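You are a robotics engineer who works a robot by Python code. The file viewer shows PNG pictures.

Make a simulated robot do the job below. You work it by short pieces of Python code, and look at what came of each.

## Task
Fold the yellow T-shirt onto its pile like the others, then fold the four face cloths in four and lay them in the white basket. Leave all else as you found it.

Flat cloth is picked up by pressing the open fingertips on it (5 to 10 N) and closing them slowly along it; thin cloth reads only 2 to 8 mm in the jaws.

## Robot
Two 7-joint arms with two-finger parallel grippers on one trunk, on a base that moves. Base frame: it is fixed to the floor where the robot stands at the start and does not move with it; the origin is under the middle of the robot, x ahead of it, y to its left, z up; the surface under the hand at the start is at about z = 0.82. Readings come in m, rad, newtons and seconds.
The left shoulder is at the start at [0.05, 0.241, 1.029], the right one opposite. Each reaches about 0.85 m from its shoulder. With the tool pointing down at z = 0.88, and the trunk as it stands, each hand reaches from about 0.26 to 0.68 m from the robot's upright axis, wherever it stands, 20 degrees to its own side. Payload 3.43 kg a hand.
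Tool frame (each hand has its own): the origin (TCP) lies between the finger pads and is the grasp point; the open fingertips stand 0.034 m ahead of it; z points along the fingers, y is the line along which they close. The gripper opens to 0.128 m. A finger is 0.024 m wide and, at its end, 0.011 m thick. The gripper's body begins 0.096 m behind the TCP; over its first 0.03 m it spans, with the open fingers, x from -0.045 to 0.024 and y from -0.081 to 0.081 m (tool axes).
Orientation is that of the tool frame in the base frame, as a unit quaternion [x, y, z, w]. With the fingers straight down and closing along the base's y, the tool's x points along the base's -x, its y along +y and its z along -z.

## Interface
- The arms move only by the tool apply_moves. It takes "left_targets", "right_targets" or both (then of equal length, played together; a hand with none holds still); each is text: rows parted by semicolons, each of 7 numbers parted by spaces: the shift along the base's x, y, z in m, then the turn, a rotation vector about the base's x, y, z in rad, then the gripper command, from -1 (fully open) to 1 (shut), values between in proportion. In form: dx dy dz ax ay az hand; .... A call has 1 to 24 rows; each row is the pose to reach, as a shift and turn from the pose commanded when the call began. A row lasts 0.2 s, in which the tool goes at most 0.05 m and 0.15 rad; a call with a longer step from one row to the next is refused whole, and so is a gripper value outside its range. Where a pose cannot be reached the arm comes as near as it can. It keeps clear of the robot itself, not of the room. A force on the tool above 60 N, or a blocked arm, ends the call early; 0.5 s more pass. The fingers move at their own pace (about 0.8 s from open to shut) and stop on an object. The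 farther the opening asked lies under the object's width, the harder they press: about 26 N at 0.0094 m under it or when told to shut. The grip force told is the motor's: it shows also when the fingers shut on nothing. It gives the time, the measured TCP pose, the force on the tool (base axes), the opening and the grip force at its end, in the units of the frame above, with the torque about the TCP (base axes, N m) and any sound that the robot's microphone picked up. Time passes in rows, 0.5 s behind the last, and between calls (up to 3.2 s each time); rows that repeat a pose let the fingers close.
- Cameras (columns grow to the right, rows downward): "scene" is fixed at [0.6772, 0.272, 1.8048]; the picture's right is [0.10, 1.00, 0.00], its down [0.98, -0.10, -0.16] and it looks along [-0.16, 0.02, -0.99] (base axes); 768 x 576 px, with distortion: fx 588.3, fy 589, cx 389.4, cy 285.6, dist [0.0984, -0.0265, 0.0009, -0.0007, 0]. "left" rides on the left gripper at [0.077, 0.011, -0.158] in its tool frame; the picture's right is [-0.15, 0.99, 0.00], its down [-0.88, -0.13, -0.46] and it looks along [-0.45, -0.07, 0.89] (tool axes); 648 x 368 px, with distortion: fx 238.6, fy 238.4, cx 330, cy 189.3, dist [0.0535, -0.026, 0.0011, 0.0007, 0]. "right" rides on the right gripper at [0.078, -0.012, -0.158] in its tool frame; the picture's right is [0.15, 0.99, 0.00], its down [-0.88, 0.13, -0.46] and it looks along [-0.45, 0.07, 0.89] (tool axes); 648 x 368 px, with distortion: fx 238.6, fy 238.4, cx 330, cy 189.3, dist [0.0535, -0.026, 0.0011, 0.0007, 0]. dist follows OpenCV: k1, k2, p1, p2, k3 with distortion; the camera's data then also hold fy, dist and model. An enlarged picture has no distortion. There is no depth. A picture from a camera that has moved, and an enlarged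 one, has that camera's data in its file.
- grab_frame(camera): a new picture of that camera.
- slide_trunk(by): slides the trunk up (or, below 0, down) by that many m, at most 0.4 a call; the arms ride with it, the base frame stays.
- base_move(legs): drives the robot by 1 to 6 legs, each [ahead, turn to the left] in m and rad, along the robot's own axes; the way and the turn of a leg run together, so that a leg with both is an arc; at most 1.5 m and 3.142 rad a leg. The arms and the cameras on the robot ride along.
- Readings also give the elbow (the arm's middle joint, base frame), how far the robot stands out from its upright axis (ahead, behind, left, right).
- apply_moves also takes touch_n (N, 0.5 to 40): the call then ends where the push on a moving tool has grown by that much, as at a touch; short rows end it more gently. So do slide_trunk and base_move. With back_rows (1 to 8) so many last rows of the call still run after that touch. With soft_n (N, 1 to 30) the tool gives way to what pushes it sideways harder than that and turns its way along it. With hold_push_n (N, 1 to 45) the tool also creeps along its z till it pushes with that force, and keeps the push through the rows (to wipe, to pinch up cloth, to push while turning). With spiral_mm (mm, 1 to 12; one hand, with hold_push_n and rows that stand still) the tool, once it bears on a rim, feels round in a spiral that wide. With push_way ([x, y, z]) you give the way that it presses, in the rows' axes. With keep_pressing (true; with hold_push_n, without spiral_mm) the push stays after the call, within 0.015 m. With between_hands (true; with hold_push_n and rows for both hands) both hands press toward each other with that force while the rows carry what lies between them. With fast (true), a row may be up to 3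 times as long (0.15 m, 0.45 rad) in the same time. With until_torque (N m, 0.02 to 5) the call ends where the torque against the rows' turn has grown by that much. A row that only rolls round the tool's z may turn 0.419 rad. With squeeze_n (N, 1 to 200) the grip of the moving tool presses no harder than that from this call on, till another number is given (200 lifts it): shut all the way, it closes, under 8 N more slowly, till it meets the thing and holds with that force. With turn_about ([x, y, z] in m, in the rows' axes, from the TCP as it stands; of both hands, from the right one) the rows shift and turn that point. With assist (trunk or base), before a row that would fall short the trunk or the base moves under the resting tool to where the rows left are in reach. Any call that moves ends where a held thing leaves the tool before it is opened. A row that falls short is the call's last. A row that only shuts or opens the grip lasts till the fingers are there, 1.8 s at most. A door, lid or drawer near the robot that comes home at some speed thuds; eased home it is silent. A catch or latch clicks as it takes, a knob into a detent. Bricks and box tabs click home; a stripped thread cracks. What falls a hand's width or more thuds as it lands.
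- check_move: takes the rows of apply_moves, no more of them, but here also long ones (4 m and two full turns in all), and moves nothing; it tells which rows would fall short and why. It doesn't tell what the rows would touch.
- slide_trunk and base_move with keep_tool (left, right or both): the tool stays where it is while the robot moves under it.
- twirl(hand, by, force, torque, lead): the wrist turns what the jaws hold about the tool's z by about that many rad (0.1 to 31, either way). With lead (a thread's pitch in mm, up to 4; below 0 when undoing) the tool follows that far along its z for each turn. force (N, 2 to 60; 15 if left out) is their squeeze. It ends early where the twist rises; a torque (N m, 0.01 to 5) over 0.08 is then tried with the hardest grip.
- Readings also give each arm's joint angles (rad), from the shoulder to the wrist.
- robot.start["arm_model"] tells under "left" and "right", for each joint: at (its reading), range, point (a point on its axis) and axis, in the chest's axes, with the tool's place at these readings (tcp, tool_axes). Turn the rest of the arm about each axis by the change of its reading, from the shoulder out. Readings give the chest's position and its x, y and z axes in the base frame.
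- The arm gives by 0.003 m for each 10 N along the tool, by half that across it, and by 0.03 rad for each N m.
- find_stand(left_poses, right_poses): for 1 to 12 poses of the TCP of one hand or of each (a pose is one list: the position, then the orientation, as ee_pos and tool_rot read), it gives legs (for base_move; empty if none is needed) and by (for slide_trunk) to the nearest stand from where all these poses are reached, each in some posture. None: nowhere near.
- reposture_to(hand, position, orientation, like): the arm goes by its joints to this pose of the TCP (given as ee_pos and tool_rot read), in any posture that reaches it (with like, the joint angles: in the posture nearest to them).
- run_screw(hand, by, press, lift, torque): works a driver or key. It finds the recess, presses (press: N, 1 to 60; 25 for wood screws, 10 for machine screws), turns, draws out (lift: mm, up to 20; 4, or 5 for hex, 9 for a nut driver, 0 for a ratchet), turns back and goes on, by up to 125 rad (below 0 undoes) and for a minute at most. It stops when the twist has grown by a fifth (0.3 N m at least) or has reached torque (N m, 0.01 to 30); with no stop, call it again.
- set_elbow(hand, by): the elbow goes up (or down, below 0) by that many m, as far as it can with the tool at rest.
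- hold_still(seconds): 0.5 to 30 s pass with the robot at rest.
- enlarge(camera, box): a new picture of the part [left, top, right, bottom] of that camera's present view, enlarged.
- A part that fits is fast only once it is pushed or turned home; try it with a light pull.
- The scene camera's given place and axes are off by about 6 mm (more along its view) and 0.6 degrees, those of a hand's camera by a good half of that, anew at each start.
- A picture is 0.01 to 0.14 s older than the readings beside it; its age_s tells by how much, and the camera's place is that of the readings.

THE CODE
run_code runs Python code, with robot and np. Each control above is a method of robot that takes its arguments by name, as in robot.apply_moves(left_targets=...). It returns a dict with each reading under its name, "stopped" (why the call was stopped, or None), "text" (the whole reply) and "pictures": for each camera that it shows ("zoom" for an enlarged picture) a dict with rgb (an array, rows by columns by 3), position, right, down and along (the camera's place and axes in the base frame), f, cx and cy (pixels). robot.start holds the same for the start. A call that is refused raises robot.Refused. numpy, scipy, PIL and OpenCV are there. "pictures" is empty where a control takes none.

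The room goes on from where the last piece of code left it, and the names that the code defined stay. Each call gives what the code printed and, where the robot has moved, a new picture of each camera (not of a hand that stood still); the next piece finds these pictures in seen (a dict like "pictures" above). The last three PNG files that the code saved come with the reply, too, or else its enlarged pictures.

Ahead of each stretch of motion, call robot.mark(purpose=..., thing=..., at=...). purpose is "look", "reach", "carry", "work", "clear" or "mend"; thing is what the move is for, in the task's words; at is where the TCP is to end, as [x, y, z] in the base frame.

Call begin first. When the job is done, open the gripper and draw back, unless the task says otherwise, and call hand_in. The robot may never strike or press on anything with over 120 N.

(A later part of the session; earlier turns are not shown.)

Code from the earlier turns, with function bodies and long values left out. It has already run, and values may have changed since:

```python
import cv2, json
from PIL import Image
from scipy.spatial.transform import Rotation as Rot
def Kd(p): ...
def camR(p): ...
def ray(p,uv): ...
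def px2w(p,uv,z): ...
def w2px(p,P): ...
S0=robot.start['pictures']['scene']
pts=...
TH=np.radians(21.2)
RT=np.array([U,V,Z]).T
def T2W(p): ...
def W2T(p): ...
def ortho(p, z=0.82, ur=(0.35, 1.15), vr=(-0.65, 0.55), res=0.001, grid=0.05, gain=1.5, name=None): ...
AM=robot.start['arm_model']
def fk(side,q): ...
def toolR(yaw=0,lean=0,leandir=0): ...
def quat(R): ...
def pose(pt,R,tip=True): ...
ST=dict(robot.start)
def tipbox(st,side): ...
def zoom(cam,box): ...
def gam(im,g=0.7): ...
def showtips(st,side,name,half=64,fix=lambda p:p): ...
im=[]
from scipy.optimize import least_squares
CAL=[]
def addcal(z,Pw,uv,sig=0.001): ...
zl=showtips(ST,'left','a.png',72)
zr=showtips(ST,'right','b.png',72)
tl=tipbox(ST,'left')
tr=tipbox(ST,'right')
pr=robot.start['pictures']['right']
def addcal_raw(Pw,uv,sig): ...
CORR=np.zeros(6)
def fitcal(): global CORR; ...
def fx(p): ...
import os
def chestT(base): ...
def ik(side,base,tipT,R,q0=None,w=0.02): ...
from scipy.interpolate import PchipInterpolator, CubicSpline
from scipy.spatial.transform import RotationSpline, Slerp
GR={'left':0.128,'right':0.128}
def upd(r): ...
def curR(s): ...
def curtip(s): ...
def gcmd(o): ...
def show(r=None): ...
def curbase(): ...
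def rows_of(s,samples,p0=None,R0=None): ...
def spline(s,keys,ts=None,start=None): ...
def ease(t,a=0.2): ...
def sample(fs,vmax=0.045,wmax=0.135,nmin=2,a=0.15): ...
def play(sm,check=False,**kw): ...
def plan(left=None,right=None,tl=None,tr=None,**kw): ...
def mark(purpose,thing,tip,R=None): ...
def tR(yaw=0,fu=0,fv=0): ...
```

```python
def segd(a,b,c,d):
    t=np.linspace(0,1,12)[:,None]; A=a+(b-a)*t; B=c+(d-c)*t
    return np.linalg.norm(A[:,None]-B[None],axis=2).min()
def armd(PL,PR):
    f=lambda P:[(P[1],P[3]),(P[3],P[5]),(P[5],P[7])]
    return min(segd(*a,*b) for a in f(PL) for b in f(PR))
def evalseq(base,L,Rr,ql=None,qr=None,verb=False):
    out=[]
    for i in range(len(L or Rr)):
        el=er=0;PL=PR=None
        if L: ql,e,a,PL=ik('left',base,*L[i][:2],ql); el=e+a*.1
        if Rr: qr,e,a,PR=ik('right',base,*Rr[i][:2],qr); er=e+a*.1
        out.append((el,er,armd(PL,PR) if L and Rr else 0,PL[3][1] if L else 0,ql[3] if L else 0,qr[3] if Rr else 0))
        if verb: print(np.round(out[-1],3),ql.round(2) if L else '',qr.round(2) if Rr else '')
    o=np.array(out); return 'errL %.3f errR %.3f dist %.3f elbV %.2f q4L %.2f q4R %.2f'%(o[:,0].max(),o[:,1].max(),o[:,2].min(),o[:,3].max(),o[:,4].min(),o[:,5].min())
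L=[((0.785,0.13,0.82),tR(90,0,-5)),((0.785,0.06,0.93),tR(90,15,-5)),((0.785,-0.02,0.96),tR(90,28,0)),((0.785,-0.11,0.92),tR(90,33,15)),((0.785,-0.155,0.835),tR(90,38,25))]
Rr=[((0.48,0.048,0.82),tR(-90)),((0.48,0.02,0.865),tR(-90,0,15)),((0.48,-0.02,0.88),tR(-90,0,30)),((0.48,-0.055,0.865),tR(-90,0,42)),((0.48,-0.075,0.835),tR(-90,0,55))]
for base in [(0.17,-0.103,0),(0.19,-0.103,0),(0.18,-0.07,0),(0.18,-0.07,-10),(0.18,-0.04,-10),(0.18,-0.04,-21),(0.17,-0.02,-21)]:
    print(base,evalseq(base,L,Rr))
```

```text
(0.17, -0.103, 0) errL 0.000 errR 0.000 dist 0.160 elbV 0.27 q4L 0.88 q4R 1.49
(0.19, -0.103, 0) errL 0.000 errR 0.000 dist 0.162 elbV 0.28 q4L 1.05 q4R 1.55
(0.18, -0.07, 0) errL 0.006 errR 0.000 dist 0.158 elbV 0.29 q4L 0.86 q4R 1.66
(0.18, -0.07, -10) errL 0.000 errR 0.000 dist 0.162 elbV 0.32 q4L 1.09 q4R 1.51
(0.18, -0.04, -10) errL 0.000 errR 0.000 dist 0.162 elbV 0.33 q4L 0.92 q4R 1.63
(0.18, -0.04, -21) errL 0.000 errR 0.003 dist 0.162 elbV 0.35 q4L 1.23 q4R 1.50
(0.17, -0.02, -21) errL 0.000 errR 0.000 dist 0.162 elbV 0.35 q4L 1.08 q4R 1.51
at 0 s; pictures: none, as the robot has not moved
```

```python
sm=plan(left=[(W2T([0.56,0.21,0.95]),toolR(90-21.2),0.036)],right=[(W2T([0.34,-0.02,0.94]),toolR(-90-21.2+15),0.036)])
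if play(sm,check=True):
    mark('reach','yellow T-shirt',(0.785,0.13,0.82))
    r=play(sm); show(r)
```

```text
check 14 rows: every row is in reach
left tip [ 0.5957 -0.0071  0.9502] z [-0. -0. -1.] x [-0.36 -0.93  0.  ] F [0.1, 0.2, 0.5] open 0.0365 grip 0.1 elb [0.42 0.23 1.15] q [ 2.01  0.46 -1.73  1.07 -1.24  1.79 -0.96]
right tip [ 0.3108 -0.1412  0.9398] z [-0.  0. -1.] x [0.11 0.99 0.  ] F [-0.8, 0.5, -1.0] open 0.036 grip 0.0 elb [ 0.16 -0.4   1.2 ] q [ 2.18  0.31 -1.63  1.81 -0.97  1.57 -0.35]
base [-0.000e+00  1.000e-03  1.029e+00] head -21.3 out [0.624, 0.28, 0.429, 0.367] t 3.3
  | left joints allow a turn about the tool's z of: [2.094, -4.189]
  | right joints allow a turn about the tool's z of: [4.189, -2.793]
at 3 s; pictures: scene, right, left
```

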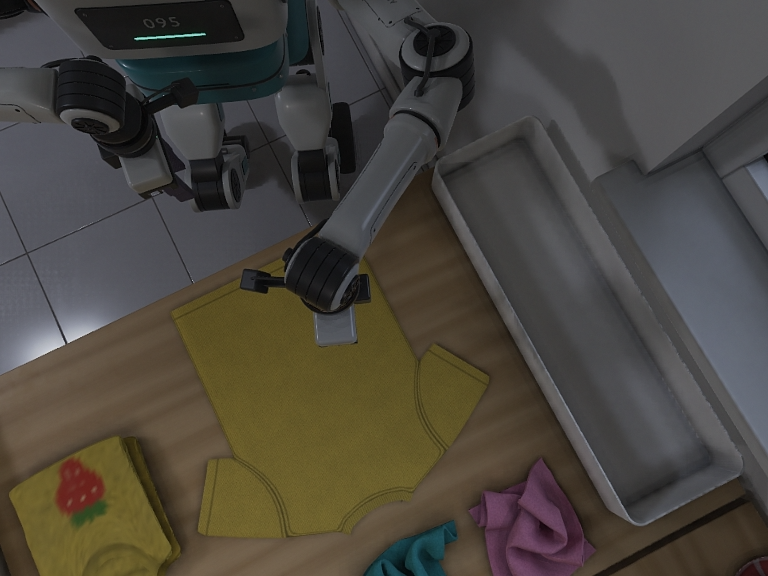

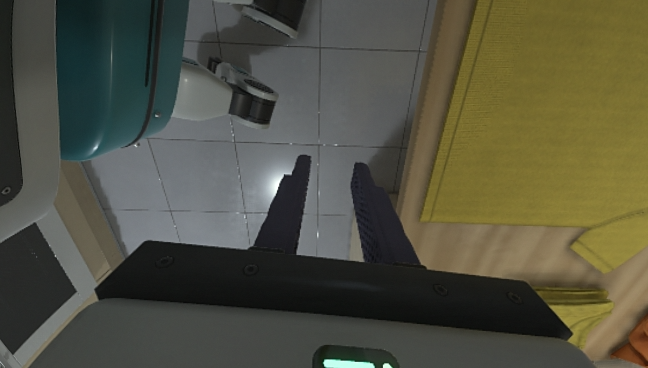

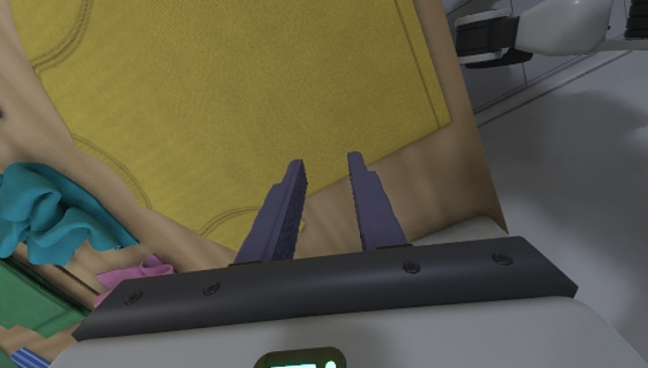

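```python
PIC={'a_l':seen['left'],'a_r':seen['right']}
mark('reach','yellow T-shirt',(0.74,0.107,0.95))
r=upd(robot.base_move(legs=[[0,-0.15],[0.207,0],[0,0.52]])); show(r)
```

```text
left tip [0.7394 0.1042 0.9509] z [ 0. -0. -1.] x [-0. -1.  0.] F [-0.4, 0.4, 0.1] open 0.0365 grip 0.0 elb [0.5  0.26 1.15] q [ 2.01  0.47 -1.73  1.08 -1.25  1.79 -0.96]
right tip [ 0.521  -0.1236  0.9383] z [-0. -0. -1.] x [-0.26  0.97 -0.  ] F [0.1, -0.4, 0.8] open 0.036 grip 0.1 elb [ 0.48 -0.42  1.2 ] q [ 2.18  0.31 -1.63  1.81 -0.98  1.56 -0.35]
base [ 0.181 -0.104  1.029] head -0.2 out [0.624, 0.28, 0.429, 0.368] t 7.4
at 7 s; pictures: scene, right, left
```

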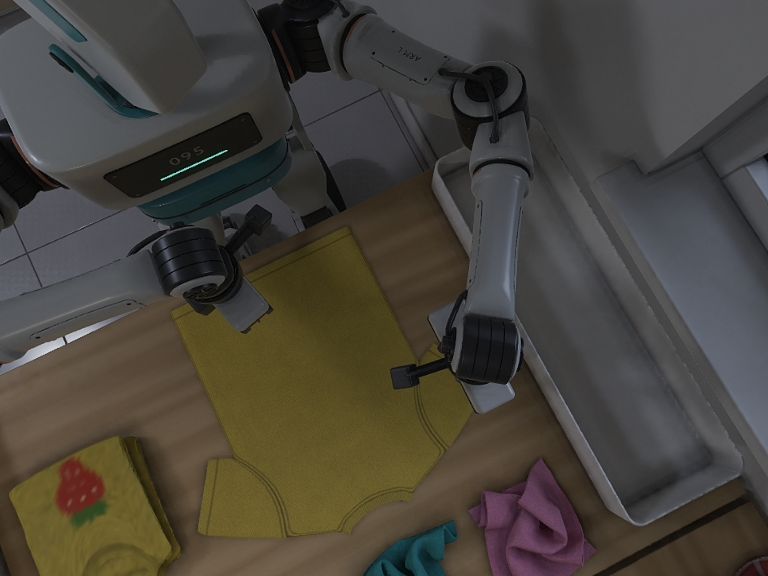

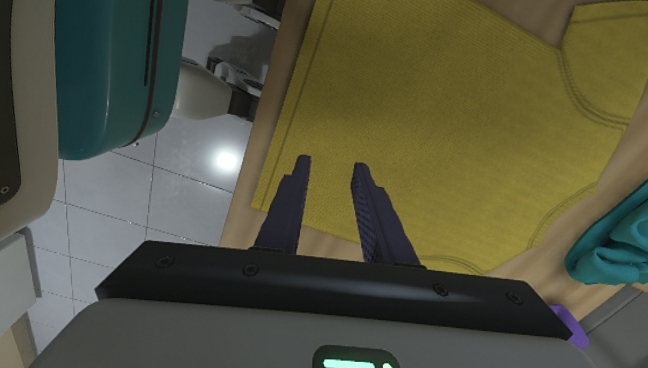

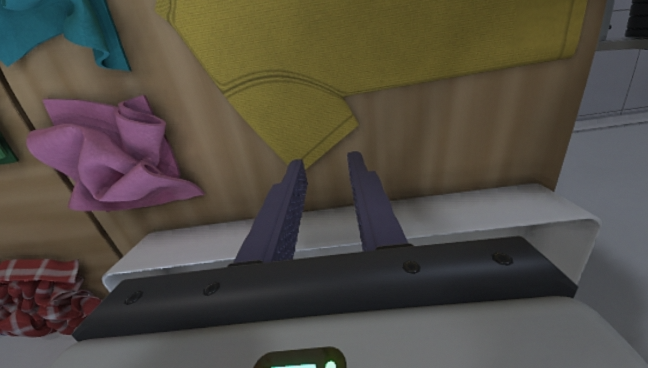

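```python
PIC['b_l']=seen['left']; PIC['b_r']=seen['right']
def tri(obs):
    A=np.zeros((3,3));b=np.zeros(3)
    for p,uv in obs:
        d=ray(p,uv)[0]; d/=np.linalg.norm(d); M=np.eye(3)-np.outer(d,d); A+=M; b+=M@p['position']
    return W2T(np.linalg.solve(A,b))
print(tri([(PIC['a_l'],(452,123)),(PIC['b_l'],(576,58)),(pr,(518.5,129.5)),(fx(S0),(348,226))]))
print(tri([(PIC['a_r'],(421,221)),(PIC['b_r'],(252,208)),(pr,(292.5,178)),(fx(S0),(171.5,313))]))
ortho(seen['left'],name='o.png',ur=(0.4,1.3),vr=(-0.3,0.4),gain=1.2)
ortho(seen['right'],name='o2.png',ur=(0.4,1.3),vr=(-0.5,0.3),gain=1.2)
ortho(PIC['a_r'],name='o3.png',ur=(0.4,1.3),vr=(-0.8,0.0),gain=1.2)
```

```text
[0.45290148 0.06040468 0.82625293]
[ 0.45618204 -0.26958504  0.82229695]
at 7 s; pictures: o.png, o2.png, o3.png
```

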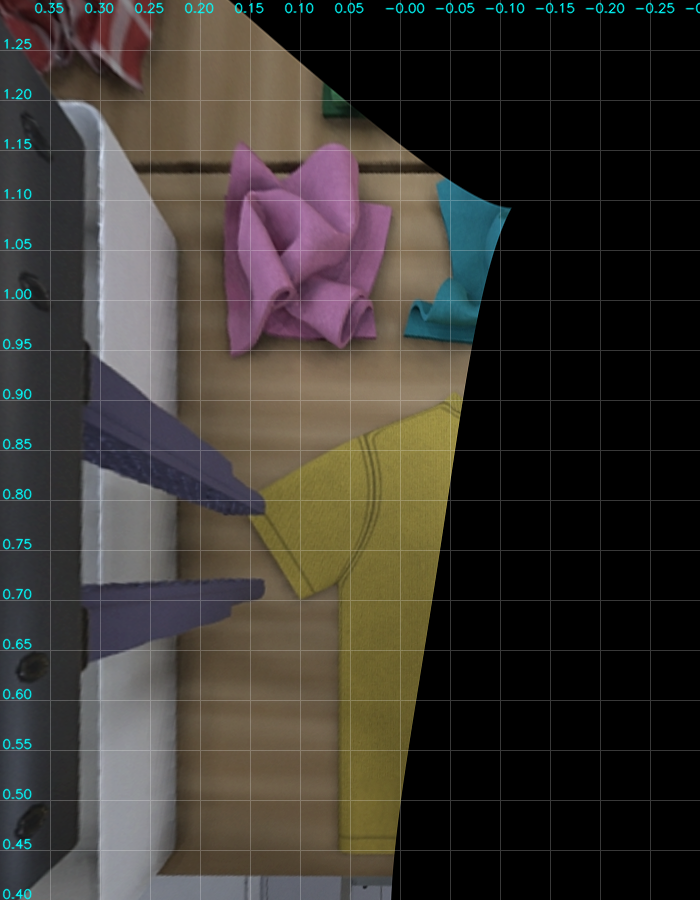

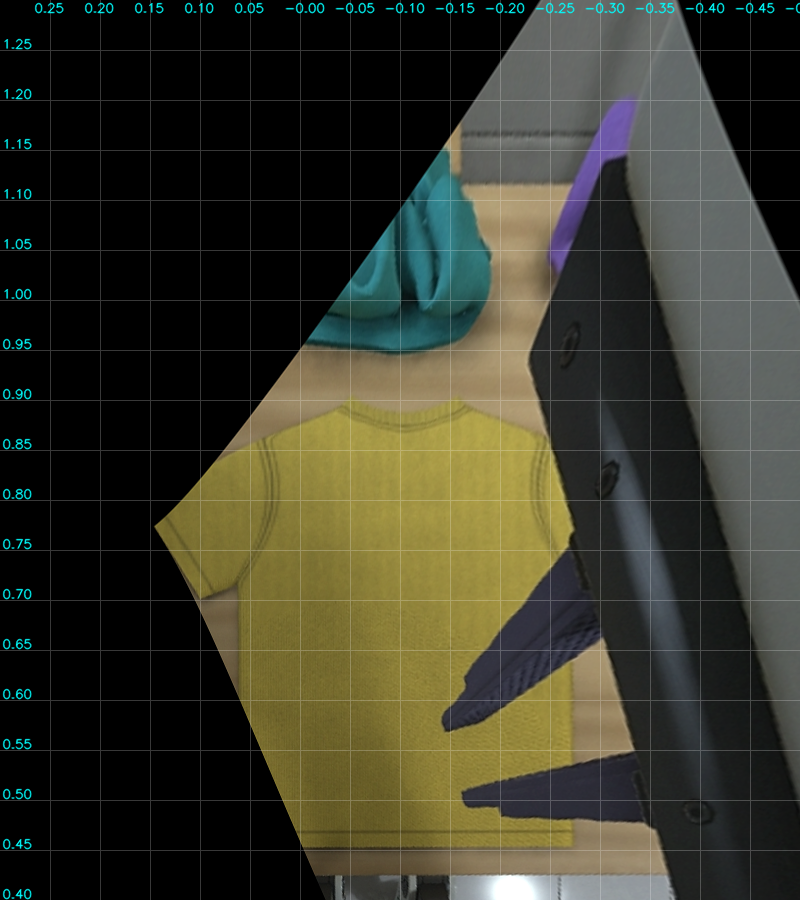

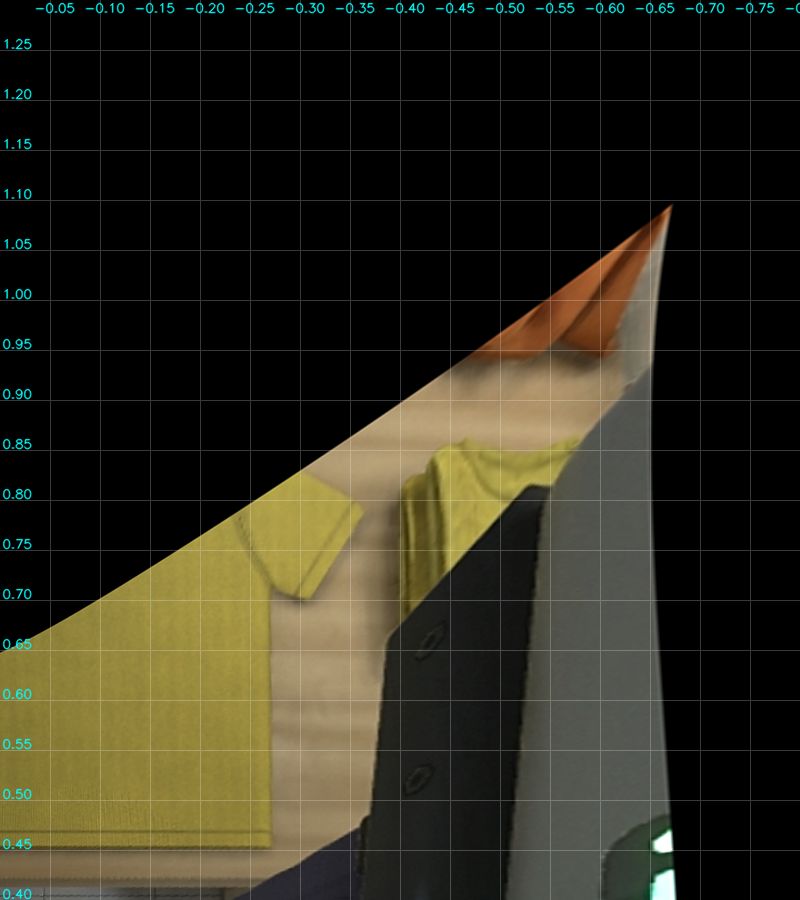

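```python
gL=np.array([0.783,0.122,0.832]); gR=np.array([0.484,0.046,0.832]); RL=toolR(78); RR=toolR(-90)
sm=plan(left=[(gL+[0,0,0.04],RL,0.036),(gL,RL,0.036)],right=[(gR+[0,-0.01,0.035],RR,0.036),(gR,RR,0.036)],tl=[0.75,1],tr=[0.75,1],vmax=0.04)
def still(sides,n,**kw):
    return upd(robot.apply_moves(**{s+'_targets':'; '.join(['0 0 0 0 0 0 %.4f'%gcmd(GR[s])]*n) for s in sides},**kw))
if play(sm,check=True):
    mark('reach','yellow T-shirt',gL)
    r=play(sm); show(r)
    if not r['stopped']:
        r=still(['left','right'],4,hold_push_n=7); show(r)
```

```text
check 10 rows: every row is in reach
left tip [0.7828 0.1218 0.8316] z [-0.  0. -1.] x [-0.21 -0.98 -0.  ] F [-0.2, 0.5, 0.4] open 0.0365 grip 0.1 elb [0.51 0.25 1.09] q [ 1.79  0.45 -1.76  0.98 -1.35  1.61 -1.26]
right tip [0.4838 0.046  0.833 ] z [ 0.  0. -1.] x [-0.  1.  0.] F [0.6, 0.2, -0.7] open 0.036 grip 0.0 elb [ 0.49 -0.25  1.17] q [ 2.09 -0.25 -1.76  1.52 -1.04  1.31  0.08]
base [ 0.18  -0.104  1.03 ] head -0.2 out [0.671, 0.28, 0.424, 0.303] t 9.8
  | left joints allow a turn about the tool's z of: [1.745, -4.363]
  | right joints allow a turn about the tool's z of: [0.175, -3.142]
left tip [0.7828 0.1202 0.8223] z [-0.  0. -1.] x [-0.21 -0.98 -0.  ] F [0.1, -0.2, 3.6] open 0.0338 grip 0.0 elb [0.52 0.26 1.08] q [ 1.78  0.45 -1.76  0.99 -1.36  1.59 -1.26]
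right tip [0.4835 0.0459 0.8229] z [ 0.  0. -1.] x [-0.  1.  0.] F [-0.1, -0.1, 0.5] open 0.0362 grip 0.2 elb [ 0.49 -0.25  1.17] q [ 2.07 -0.26 -1.78  1.53 -1.05  1.29  0.08]
base [ 0.18  -0.105  1.03 ] head -0.2 out [0.67, 0.28, 0.425, 0.303] t 12.0
  | left_mean force: [-0.28, 0.28, 2.21]
  | right_mean force: [0.27, 0.1, 0.89]
  | left joints allow a turn about the tool's z of: [1.745, -4.363]
  | right joints allow a turn about the tool's z of: [0.175, -3.142]
at 12 s; pictures: scene, right, left
```

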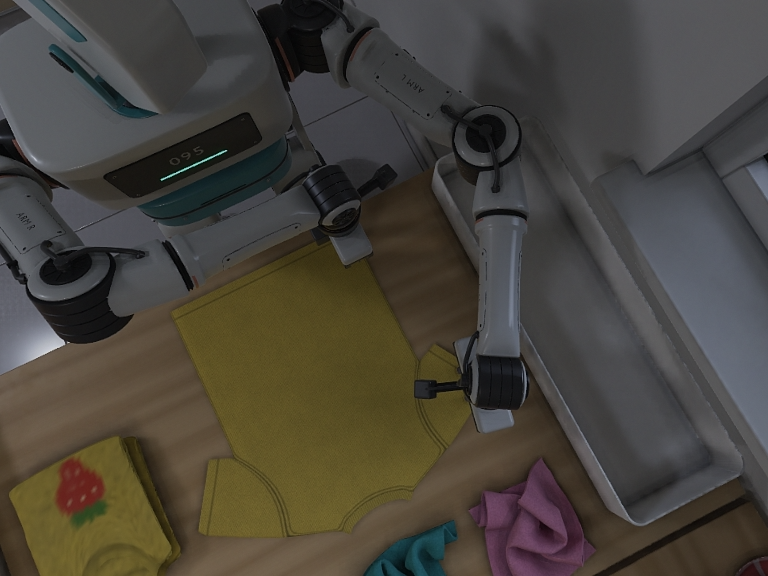

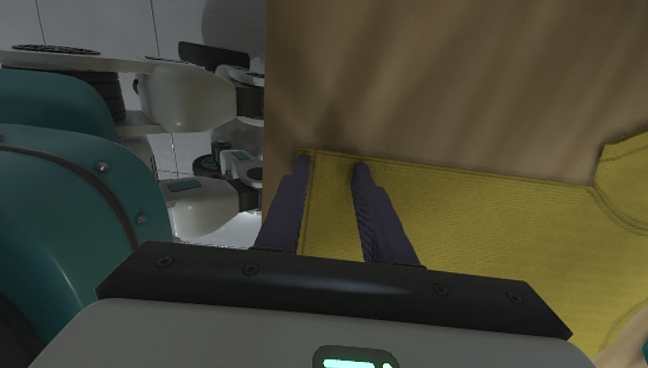

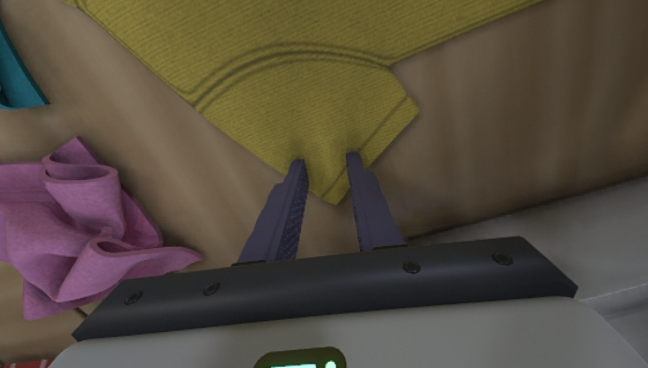

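```python
def pinch(shift,push=7,pre=3,step=0.005,**kw):
    """shift: {side: table shift at full closure}"""
    n=int(max(np.ceil(GR[s]/step-1e-6) for s in shift)); T={}
    for s,d in shift.items():
        d=T2W(d); o0=GR[s]; rows=[]
        fr=[0]*pre+[(i+1)/n for i in range(n)]+[1,1]
        for f in fr: rows.append('%.5f %.5f %.5f 0 0 0 %.4f'%(*(d*f),gcmd(o0*(1-f))))
        T[s+'_targets']='; '.join(rows)
    r=upd(robot.apply_moves(**T,hold_push_n=push,**kw))
    for s in shift: GR[s]=0
    return r
mark('work','yellow T-shirt',gL-[0,0,0.01])
r=pinch({'left':[0,0,0],'right':[0.014,0,0]},pre=4); show(r)
def hz(side,name,box=(230,100,430,250)):
    z=zoom(side,box); Image.fromarray(gam(z['rgb'],0.8)).save(name); return z
hz('left','a.png'); hz('right','b.png')
```

```text
left tip [0.7811 0.1214 0.8214] z [ 0.01  0.   -1.  ] x [-0.21 -0.98 -0.  ] F [-0.7, -0.7, 6.7] open 0.0044 grip 1.9 elb [0.51 0.26 1.08] q [ 1.78  0.46 -1.76  1.   -1.37  1.58 -1.24]
right tip [0.4955 0.0457 0.8213] z [-0.    0.01 -1.  ] x [0.   1.   0.01] F [-1.2, 0.5, 9.1] open 0.0052 grip 6.1 elb [ 0.5  -0.25  1.16] q [ 2.05 -0.25 -1.78  1.49 -1.06  1.3   0.04]
base [ 0.18  -0.104  1.029] head -0.2 out [0.668, 0.28, 0.427, 0.303] t 15.2
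  | left_mean force: [-0.11, -0.1, 7.17]
  | right_mean force: [-1.45, -0.36, 6.68]
  | left joints allow a turn about the tool's z of: [1.745, -4.363]
  | right joints allow a turn about the tool's z of: [0.175, -3.142]
at 15 s; pictures: scene, right, left, a.png, b.png
```

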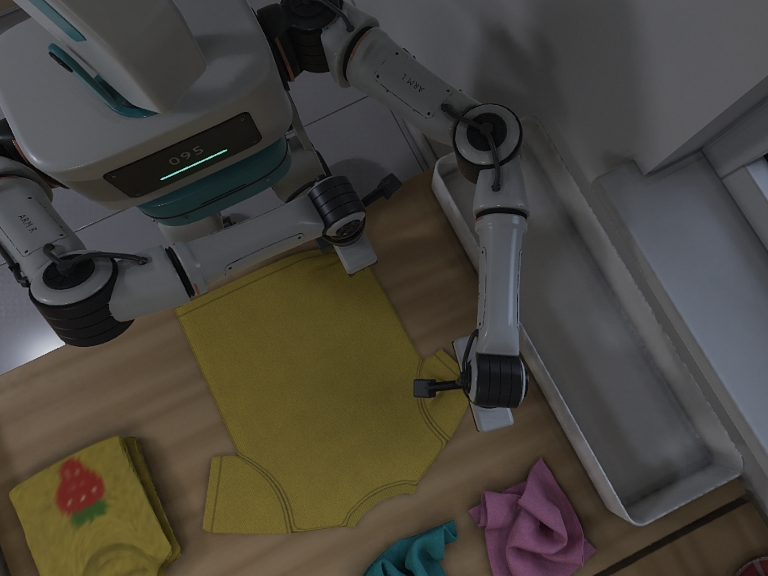

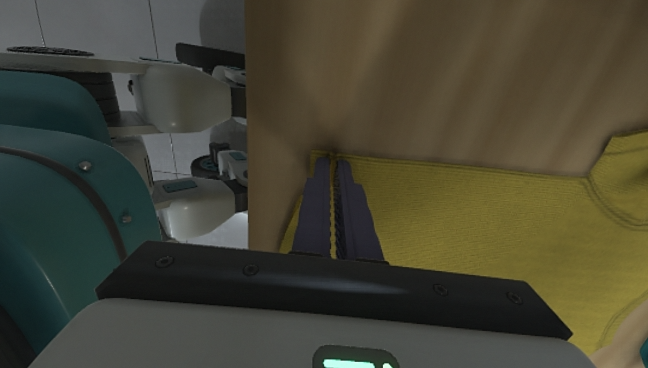

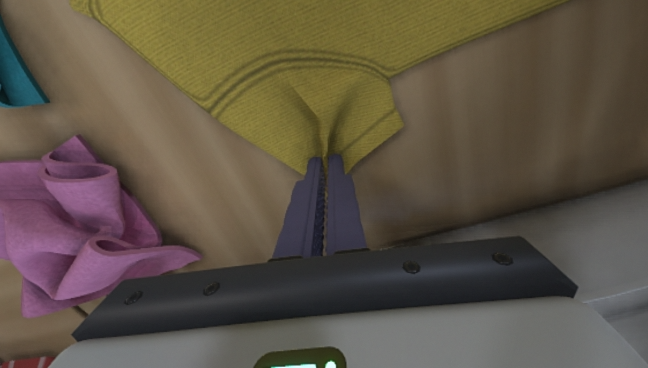

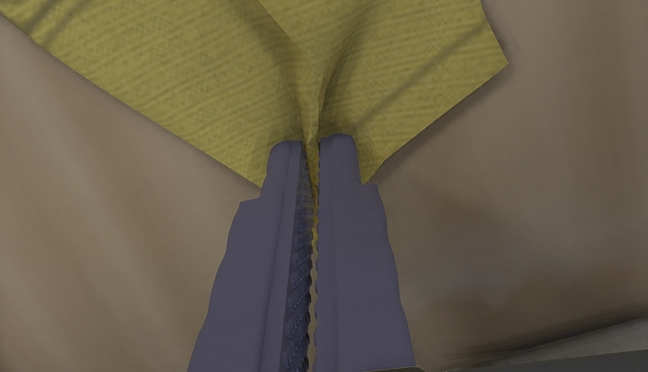

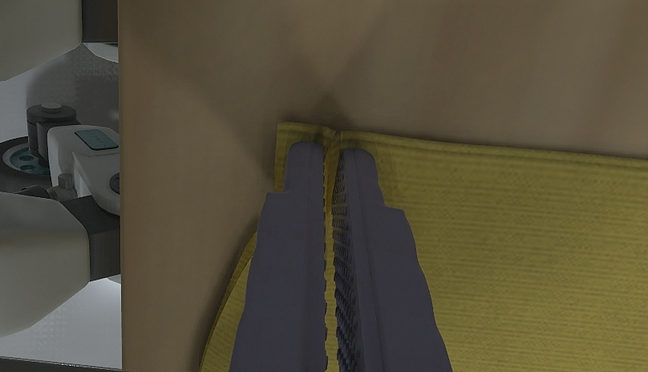

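```python
def top(name='o.png',ur=(0.4,1.0),vr=(-0.62,0.25),z=0.822,res=0.0008,gain=1.7,grid=0.05):
    # sharp rectified view from an enlarged scene picture
    c=w2px(fx(S0),T2W([[u,v,z] for u in ur for v in vr])); 
    l,t=np.clip(c.min(0),0,None); r_,b=np.minimum(c.max(0),[768,576])
    zz=fx(zoom('scene',[l,t,r_,b]))
    ortho(zz,z=z,ur=ur,vr=vr,res=res,gain=gain,name=name,grid=grid); return zz
ortho(fx(seen['scene']),z=0.822,ur=(0.4,1.0),vr=(-0.62,0.25),res=0.0008,gain=1.7,name='o.png')
ortho(seen['right'],z=0.822,ur=(0.4,0.8),vr=(-0.1,0.2),res=0.0005,gain=1.2,name='o2.png')
ortho(seen['left'],z=0.822,ur=(0.55,0.95),vr=(-0.1,0.2),res=0.0005,gain=1.2,name='o3.png')
```

```text
at 15 s; pictures: o.png, o2.png, o3.png
```

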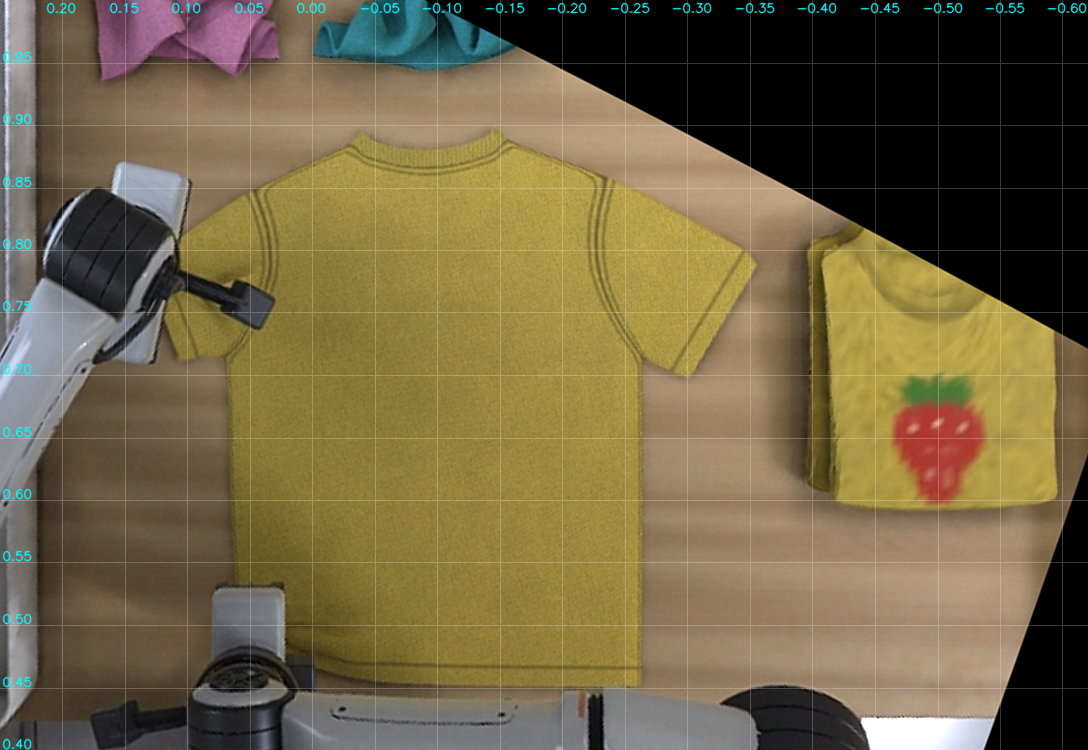

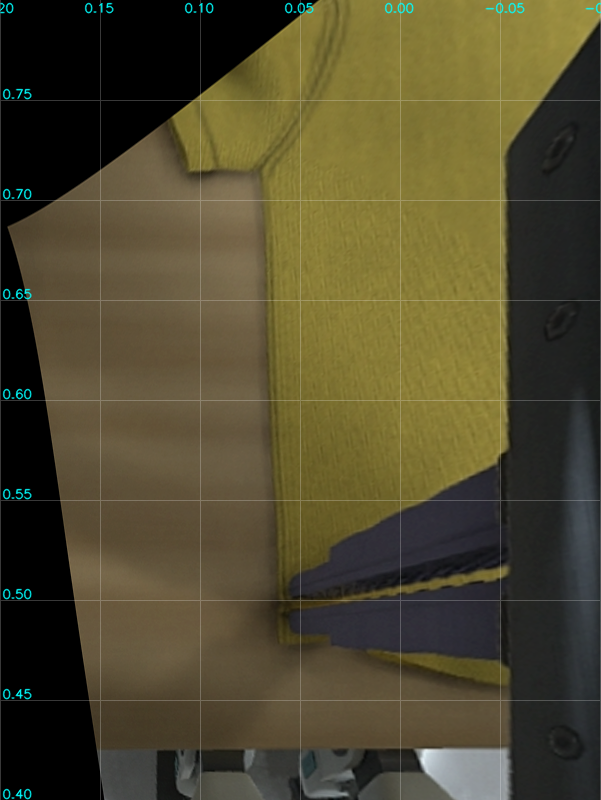

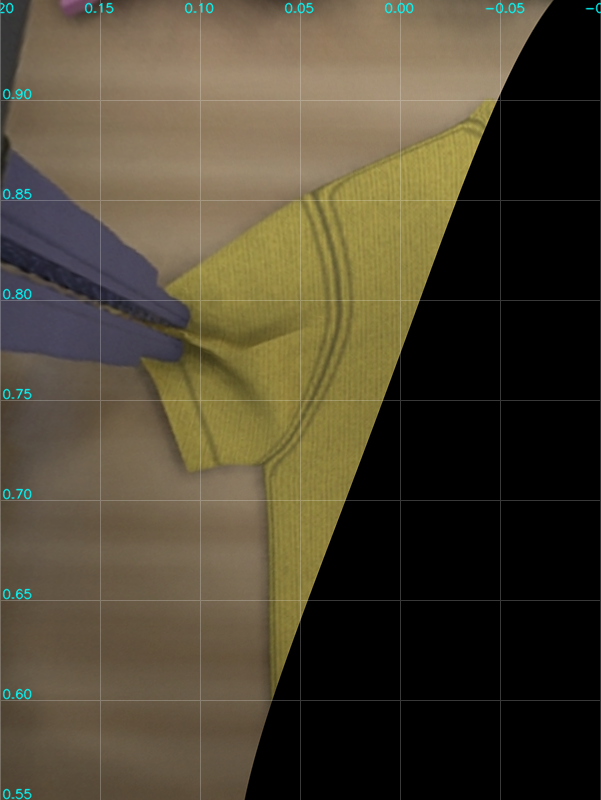

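```python
def arc(s,end,R1,h,R0=None,Rm=None,o=0.0,p0=None,sq=1.0):
    p0=curtip(s) if p0 is None else np.array(p0); end=np.array(end,float); R0=curR(s) if R0 is None else R0
    fr=Slerp([0,1],Rot.from_matrix(np.array([R0,R1]))) if Rm is None else Slerp([0,.5,1],Rot.from_matrix(np.array([R0,Rm,R1])))
    def f(t):
        t=min(max(t,0),1); a=np.pi*t; w=sq*(1-np.cos(a))/2+(1-sq)*t
        p=p0+(end-p0)*w; p[2]+=h*np.sin(a)
        return p,fr(t).as_matrix(),o
    return f
eL=(0.785,-0.130,0.842); eR=(0.495,-0.069,0.842)
fs={'left':arc('left',eL,tR(95,35,28),0.105,Rm=tR(88,24,0),sq=0.85),'right':arc('right',eR,tR(-90,0,55),0.045,sq=0.85)}
sm=sample(fs,vmax=0.025,nmin=16)
if play(sm,check=True):
    mark('work','yellow T-shirt',eL)
    r=play(sm); show(r)
```

```text
check 19 rows: every row is in reach
left tip [ 0.7869 -0.1301  0.8399] z [ 0.53  0.4  -0.75] x [ 0.19 -0.92 -0.35] F [-1.6, 0.4, -0.3] open 0.0031 grip 25.9 elb [0.51 0.03 1.1 ] q [ 1.85 -0.3  -1.97  0.98 -1.76  1.55 -0.23]
right tip [ 0.498  -0.0704  0.8376] z [ 0.    0.81 -0.58] x [0.   0.58 0.81] F [1.6, 0.0, 3.2] open 0.0054 grip 5.0 elb [ 0.43 -0.58  1.04] q [ 1.66  0.92 -1.8   2.34 -1.38  0.49 -0.33]
base [ 0.18  -0.104  1.029] head -0.2 out [0.619, 0.28, 0.304, 0.54] t 19.4
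  | left joints allow a turn about the tool's z of: [0.524, -3.316]
  | right joints allow a turn about the tool's z of: [5.411, -2.618]
at 19 s; pictures: scene, right, left
```

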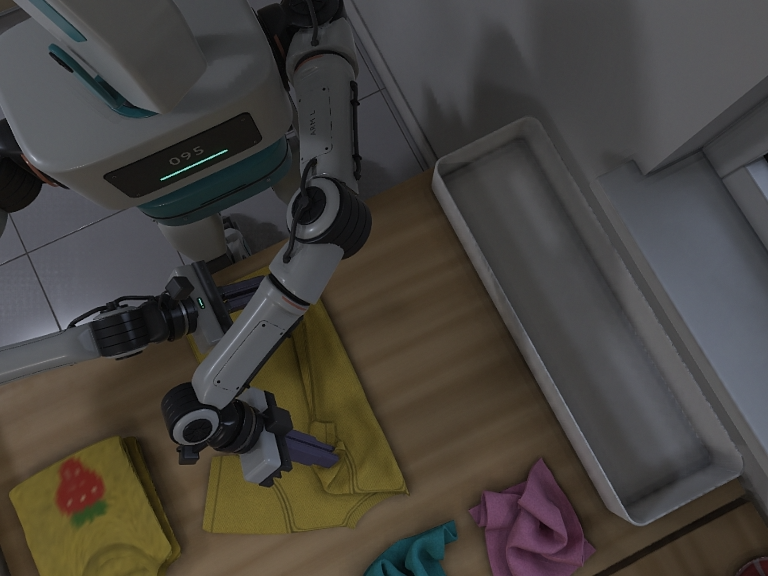

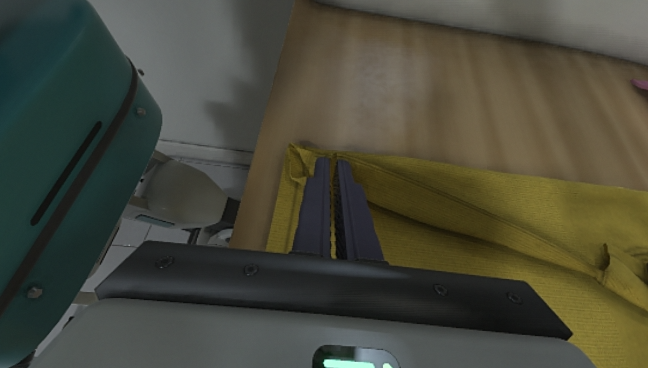

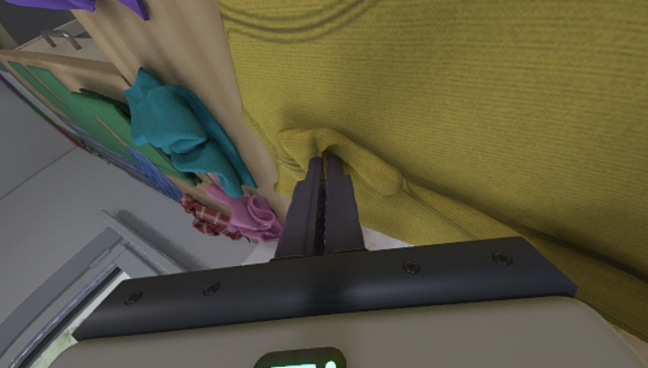

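```python
PIC['c_l']=seen['left']; PIC['c_r']=seen['right']
top('o.png',ur=(0.42,0.93),vr=(-0.38,0.1),res=0.0005)
hz('left','a.png',(230,90,450,250)); hz('right','b.png',(240,100,460,260))
```

```text
at 24 s; pictures: o.png, a.png, b.png
```

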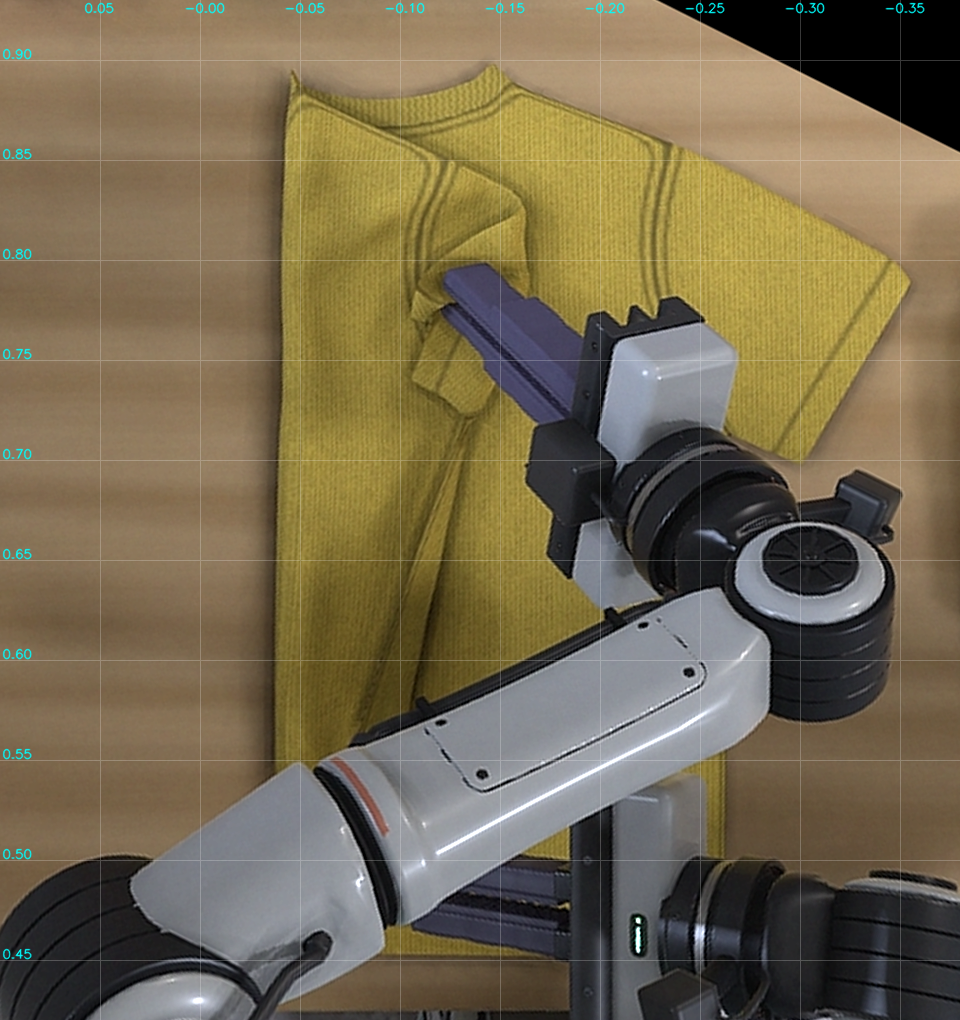

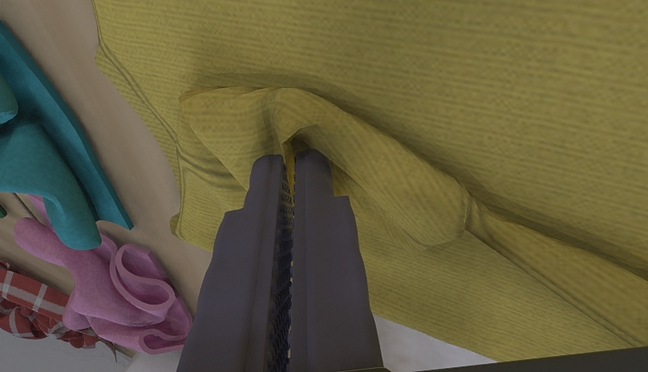

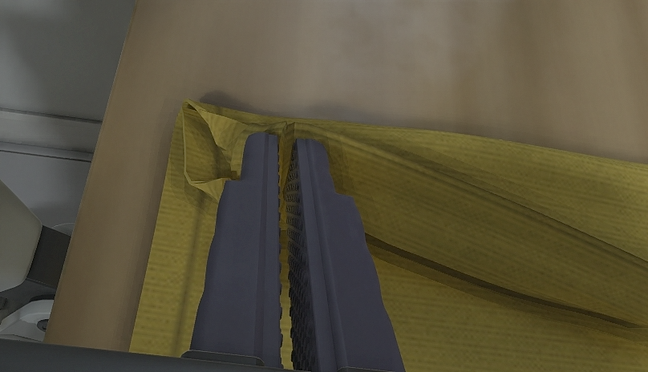

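```python
bL=(0.783,0.123,0.828); bR=(0.495,0.050,0.828)
fs={'left':arc('left',bL,toolR(78),0.115,Rm=tR(88,24,0),sq=0.85),'right':arc('right',bR,toolR(-90),0.05,sq=0.85)}
sm=sample(fs,vmax=0.035,nmin=12)
if play(sm,check=True):
    mark('mend','yellow T-shirt',bL)
    r=play(sm); show(r)
```

```text
check 14 rows: every row is in reach
left tip [0.7815 0.1229 0.8271] z [ 0. -0. -1.] x [-0.21 -0.98  0.  ] F [-0.6, 0.1, -0.3] open 0.0031 grip 26.3 elb [0.51 0.26 1.08] q [ 1.75  0.47 -1.7   1.   -1.41  1.62 -1.25]
right tip [0.4939 0.0513 0.8312] z [ 0. -0. -1.] x [-0.  1. -0.] F [-0.1, 0.1, 0.2] open 0.0053 grip 5.6 elb [ 0.49 -0.24  1.17] q [ 2.06 -0.27 -1.77  1.46 -1.05  1.32  0.04]
base [ 0.18  -0.104  1.029] head -0.2 out [0.668, 0.28, 0.428, 0.304] t 30.1
  | left joints allow a turn about the tool's z of: [1.745, -4.363]
  | right joints allow a turn about the tool's z of: [0.0, -3.142]
at 30 s; pictures: scene, right, left
```

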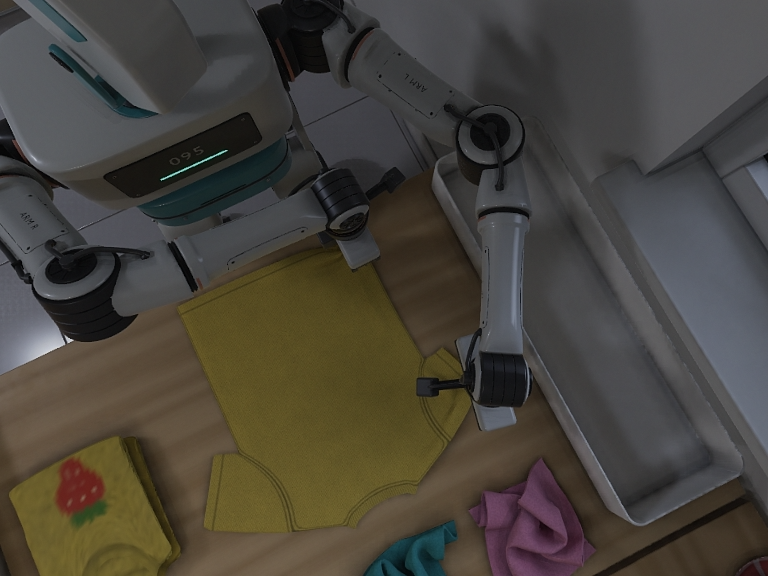

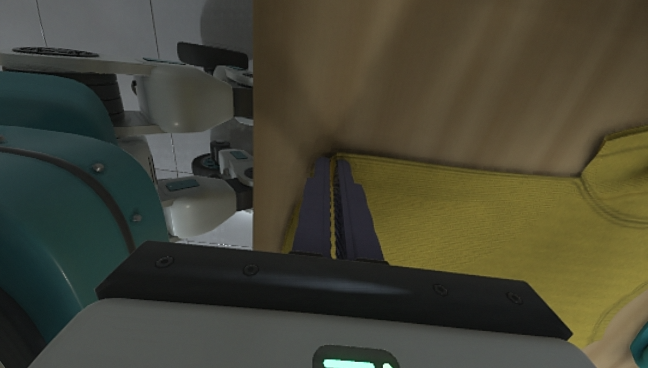

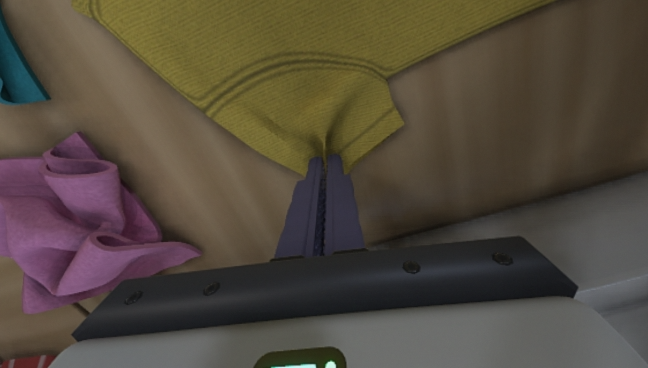

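```python
def spread(shift,o1=0.034,push=3,pre=3,n=5):
    T={}
    for s,d in shift.items():
        d=T2W(d); rows=[]
        for f in [0]*pre+[(i+1)/n for i in range(n)]+[1]: rows.append('%.5f %.5f %.5f 0 0 0 %.4f'%(*(d*f),gcmd(0 if f==0 else 0.005+(o1-0.005)*f)))
        T[s+'_targets']='; '.join(rows)
    r=upd(robot.apply_moves(**T,hold_push_n=push))
    for s in shift: GR[s]=o1
    return r
mark('mend','yellow T-shirt',(0.783,0.135,0.85))
r=spread({'left':[0,0,0],'right':[-0.012,0,0]},pre=4); show(r)
sm=plan(left=[(curtip('left')+[0,0,0.025],toolR(82),0.034),((0.785,0.135,0.85),toolR(166),0.034)],right=[(curtip('right')+[0,0,0.025],toolR(-86),0.034),((0.475,0.045,0.85),toolR(0),0.034)],tl=[0.15,1],tr=[0.15,1])
if play(sm,check=True):
    r=play(sm); show(r)
```

```text
left tip [0.7812 0.1239 0.8234] z [-0.  0. -1.] x [-0.21 -0.98 -0.  ] F [-0.2, -0.1, 2.5] open 0.0336 grip 0.0 elb [0.52 0.26 1.08] q [ 1.75  0.46 -1.7   1.   -1.41  1.62 -1.25]
right tip [0.4806 0.0503 0.8252] z [ 0. -0. -1.] x [-0.  1. -0.] F [-0.8, 0.4, 0.8] open 0.0343 grip 0.1 elb [ 0.49 -0.24  1.17] q [ 2.07 -0.28 -1.76  1.5  -1.05  1.3   0.08]
base [ 0.18  -0.104  1.029] head -0.2 out [0.669, 0.28, 0.427, 0.304] t 32.7
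  | left joints allow a turn about the tool's z of: [1.745, -4.189]
  | right joints allow a turn about the tool's z of: [0.0, -3.142]
check 16 rows: every row is in reach
left tip [0.7861 0.1336 0.8498] z [-0. -0. -1.] x [ 0.97 -0.24 -0.  ] F [-0.7, 1.0, 0.2] open 0.0339 grip 0.1 elb [0.51 0.26 1.09] q [ 1.8   0.46 -1.73  0.94 -1.37  1.65  0.23]
right tip [0.4768 0.0447 0.8504] z [-0. -0. -1.] x [-1. -0.  0.] F [-0.5, 0.5, 0.2] open 0.0343 grip 0.1 elb [ 0.51 -0.25  1.13] q [ 1.93 -0.24 -1.57  1.52 -1.21  1.5  -1.41]
base [ 0.18  -0.103  1.03 ] head -0.2 out [0.701, 0.28, 0.425, 0.302] t 36.2
  | left joints allow a turn about the tool's z of: [3.142, -2.793]
  | right joints allow a turn about the tool's z of: [1.745, -1.571]
at 36 s; pictures: scene, right, left
```

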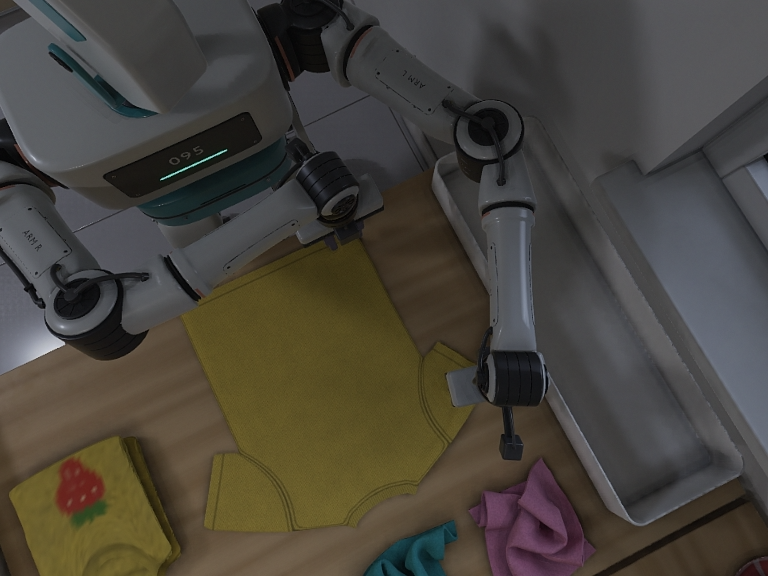

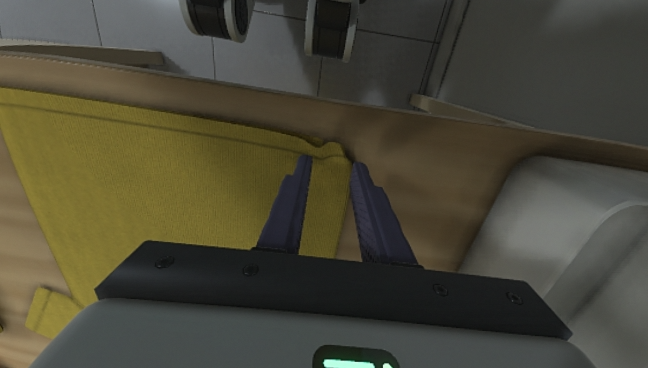

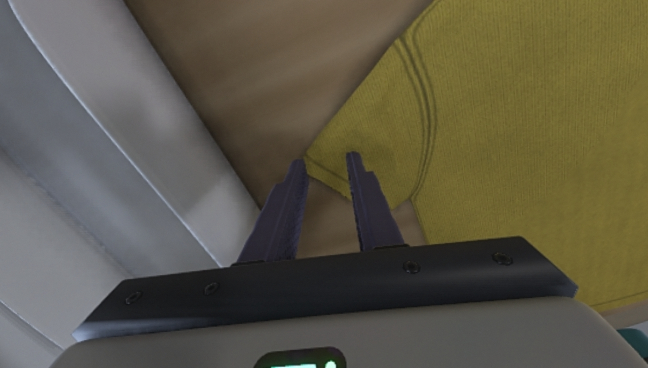

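```python
z=hz('right','a.png',(250,110,410,230))
ortho(zoom('right',(200,60,460,260)),z=0.823,ur=(0.42,0.58),vr=(-0.05,0.12),res=0.0003,gain=1.2,name='o2.png',grid=0.01*2)
ortho(zoom('left',(220,20,480,260)),z=0.823,ur=(0.68,0.88),vr=(0.0,0.2),res=0.0003,gain=1.2,name='o3.png',grid=0.02)
print(W2T(px2w(fx(seen['scene']),[(213,453),(204,526),(238,453),(351,525),(415,494),(184,318)],0.822)).round(3))
```

```text
[[ 0.694 -0.297  0.822]
 [ 0.787 -0.351  0.822]
 [ 0.712 -0.262  0.822]
 [ 0.891 -0.147  0.822]
 [ 0.896 -0.037  0.822]
 [ 0.473 -0.253  0.822]]
at 36 s; pictures: a.png, o2.png, o3.png
```

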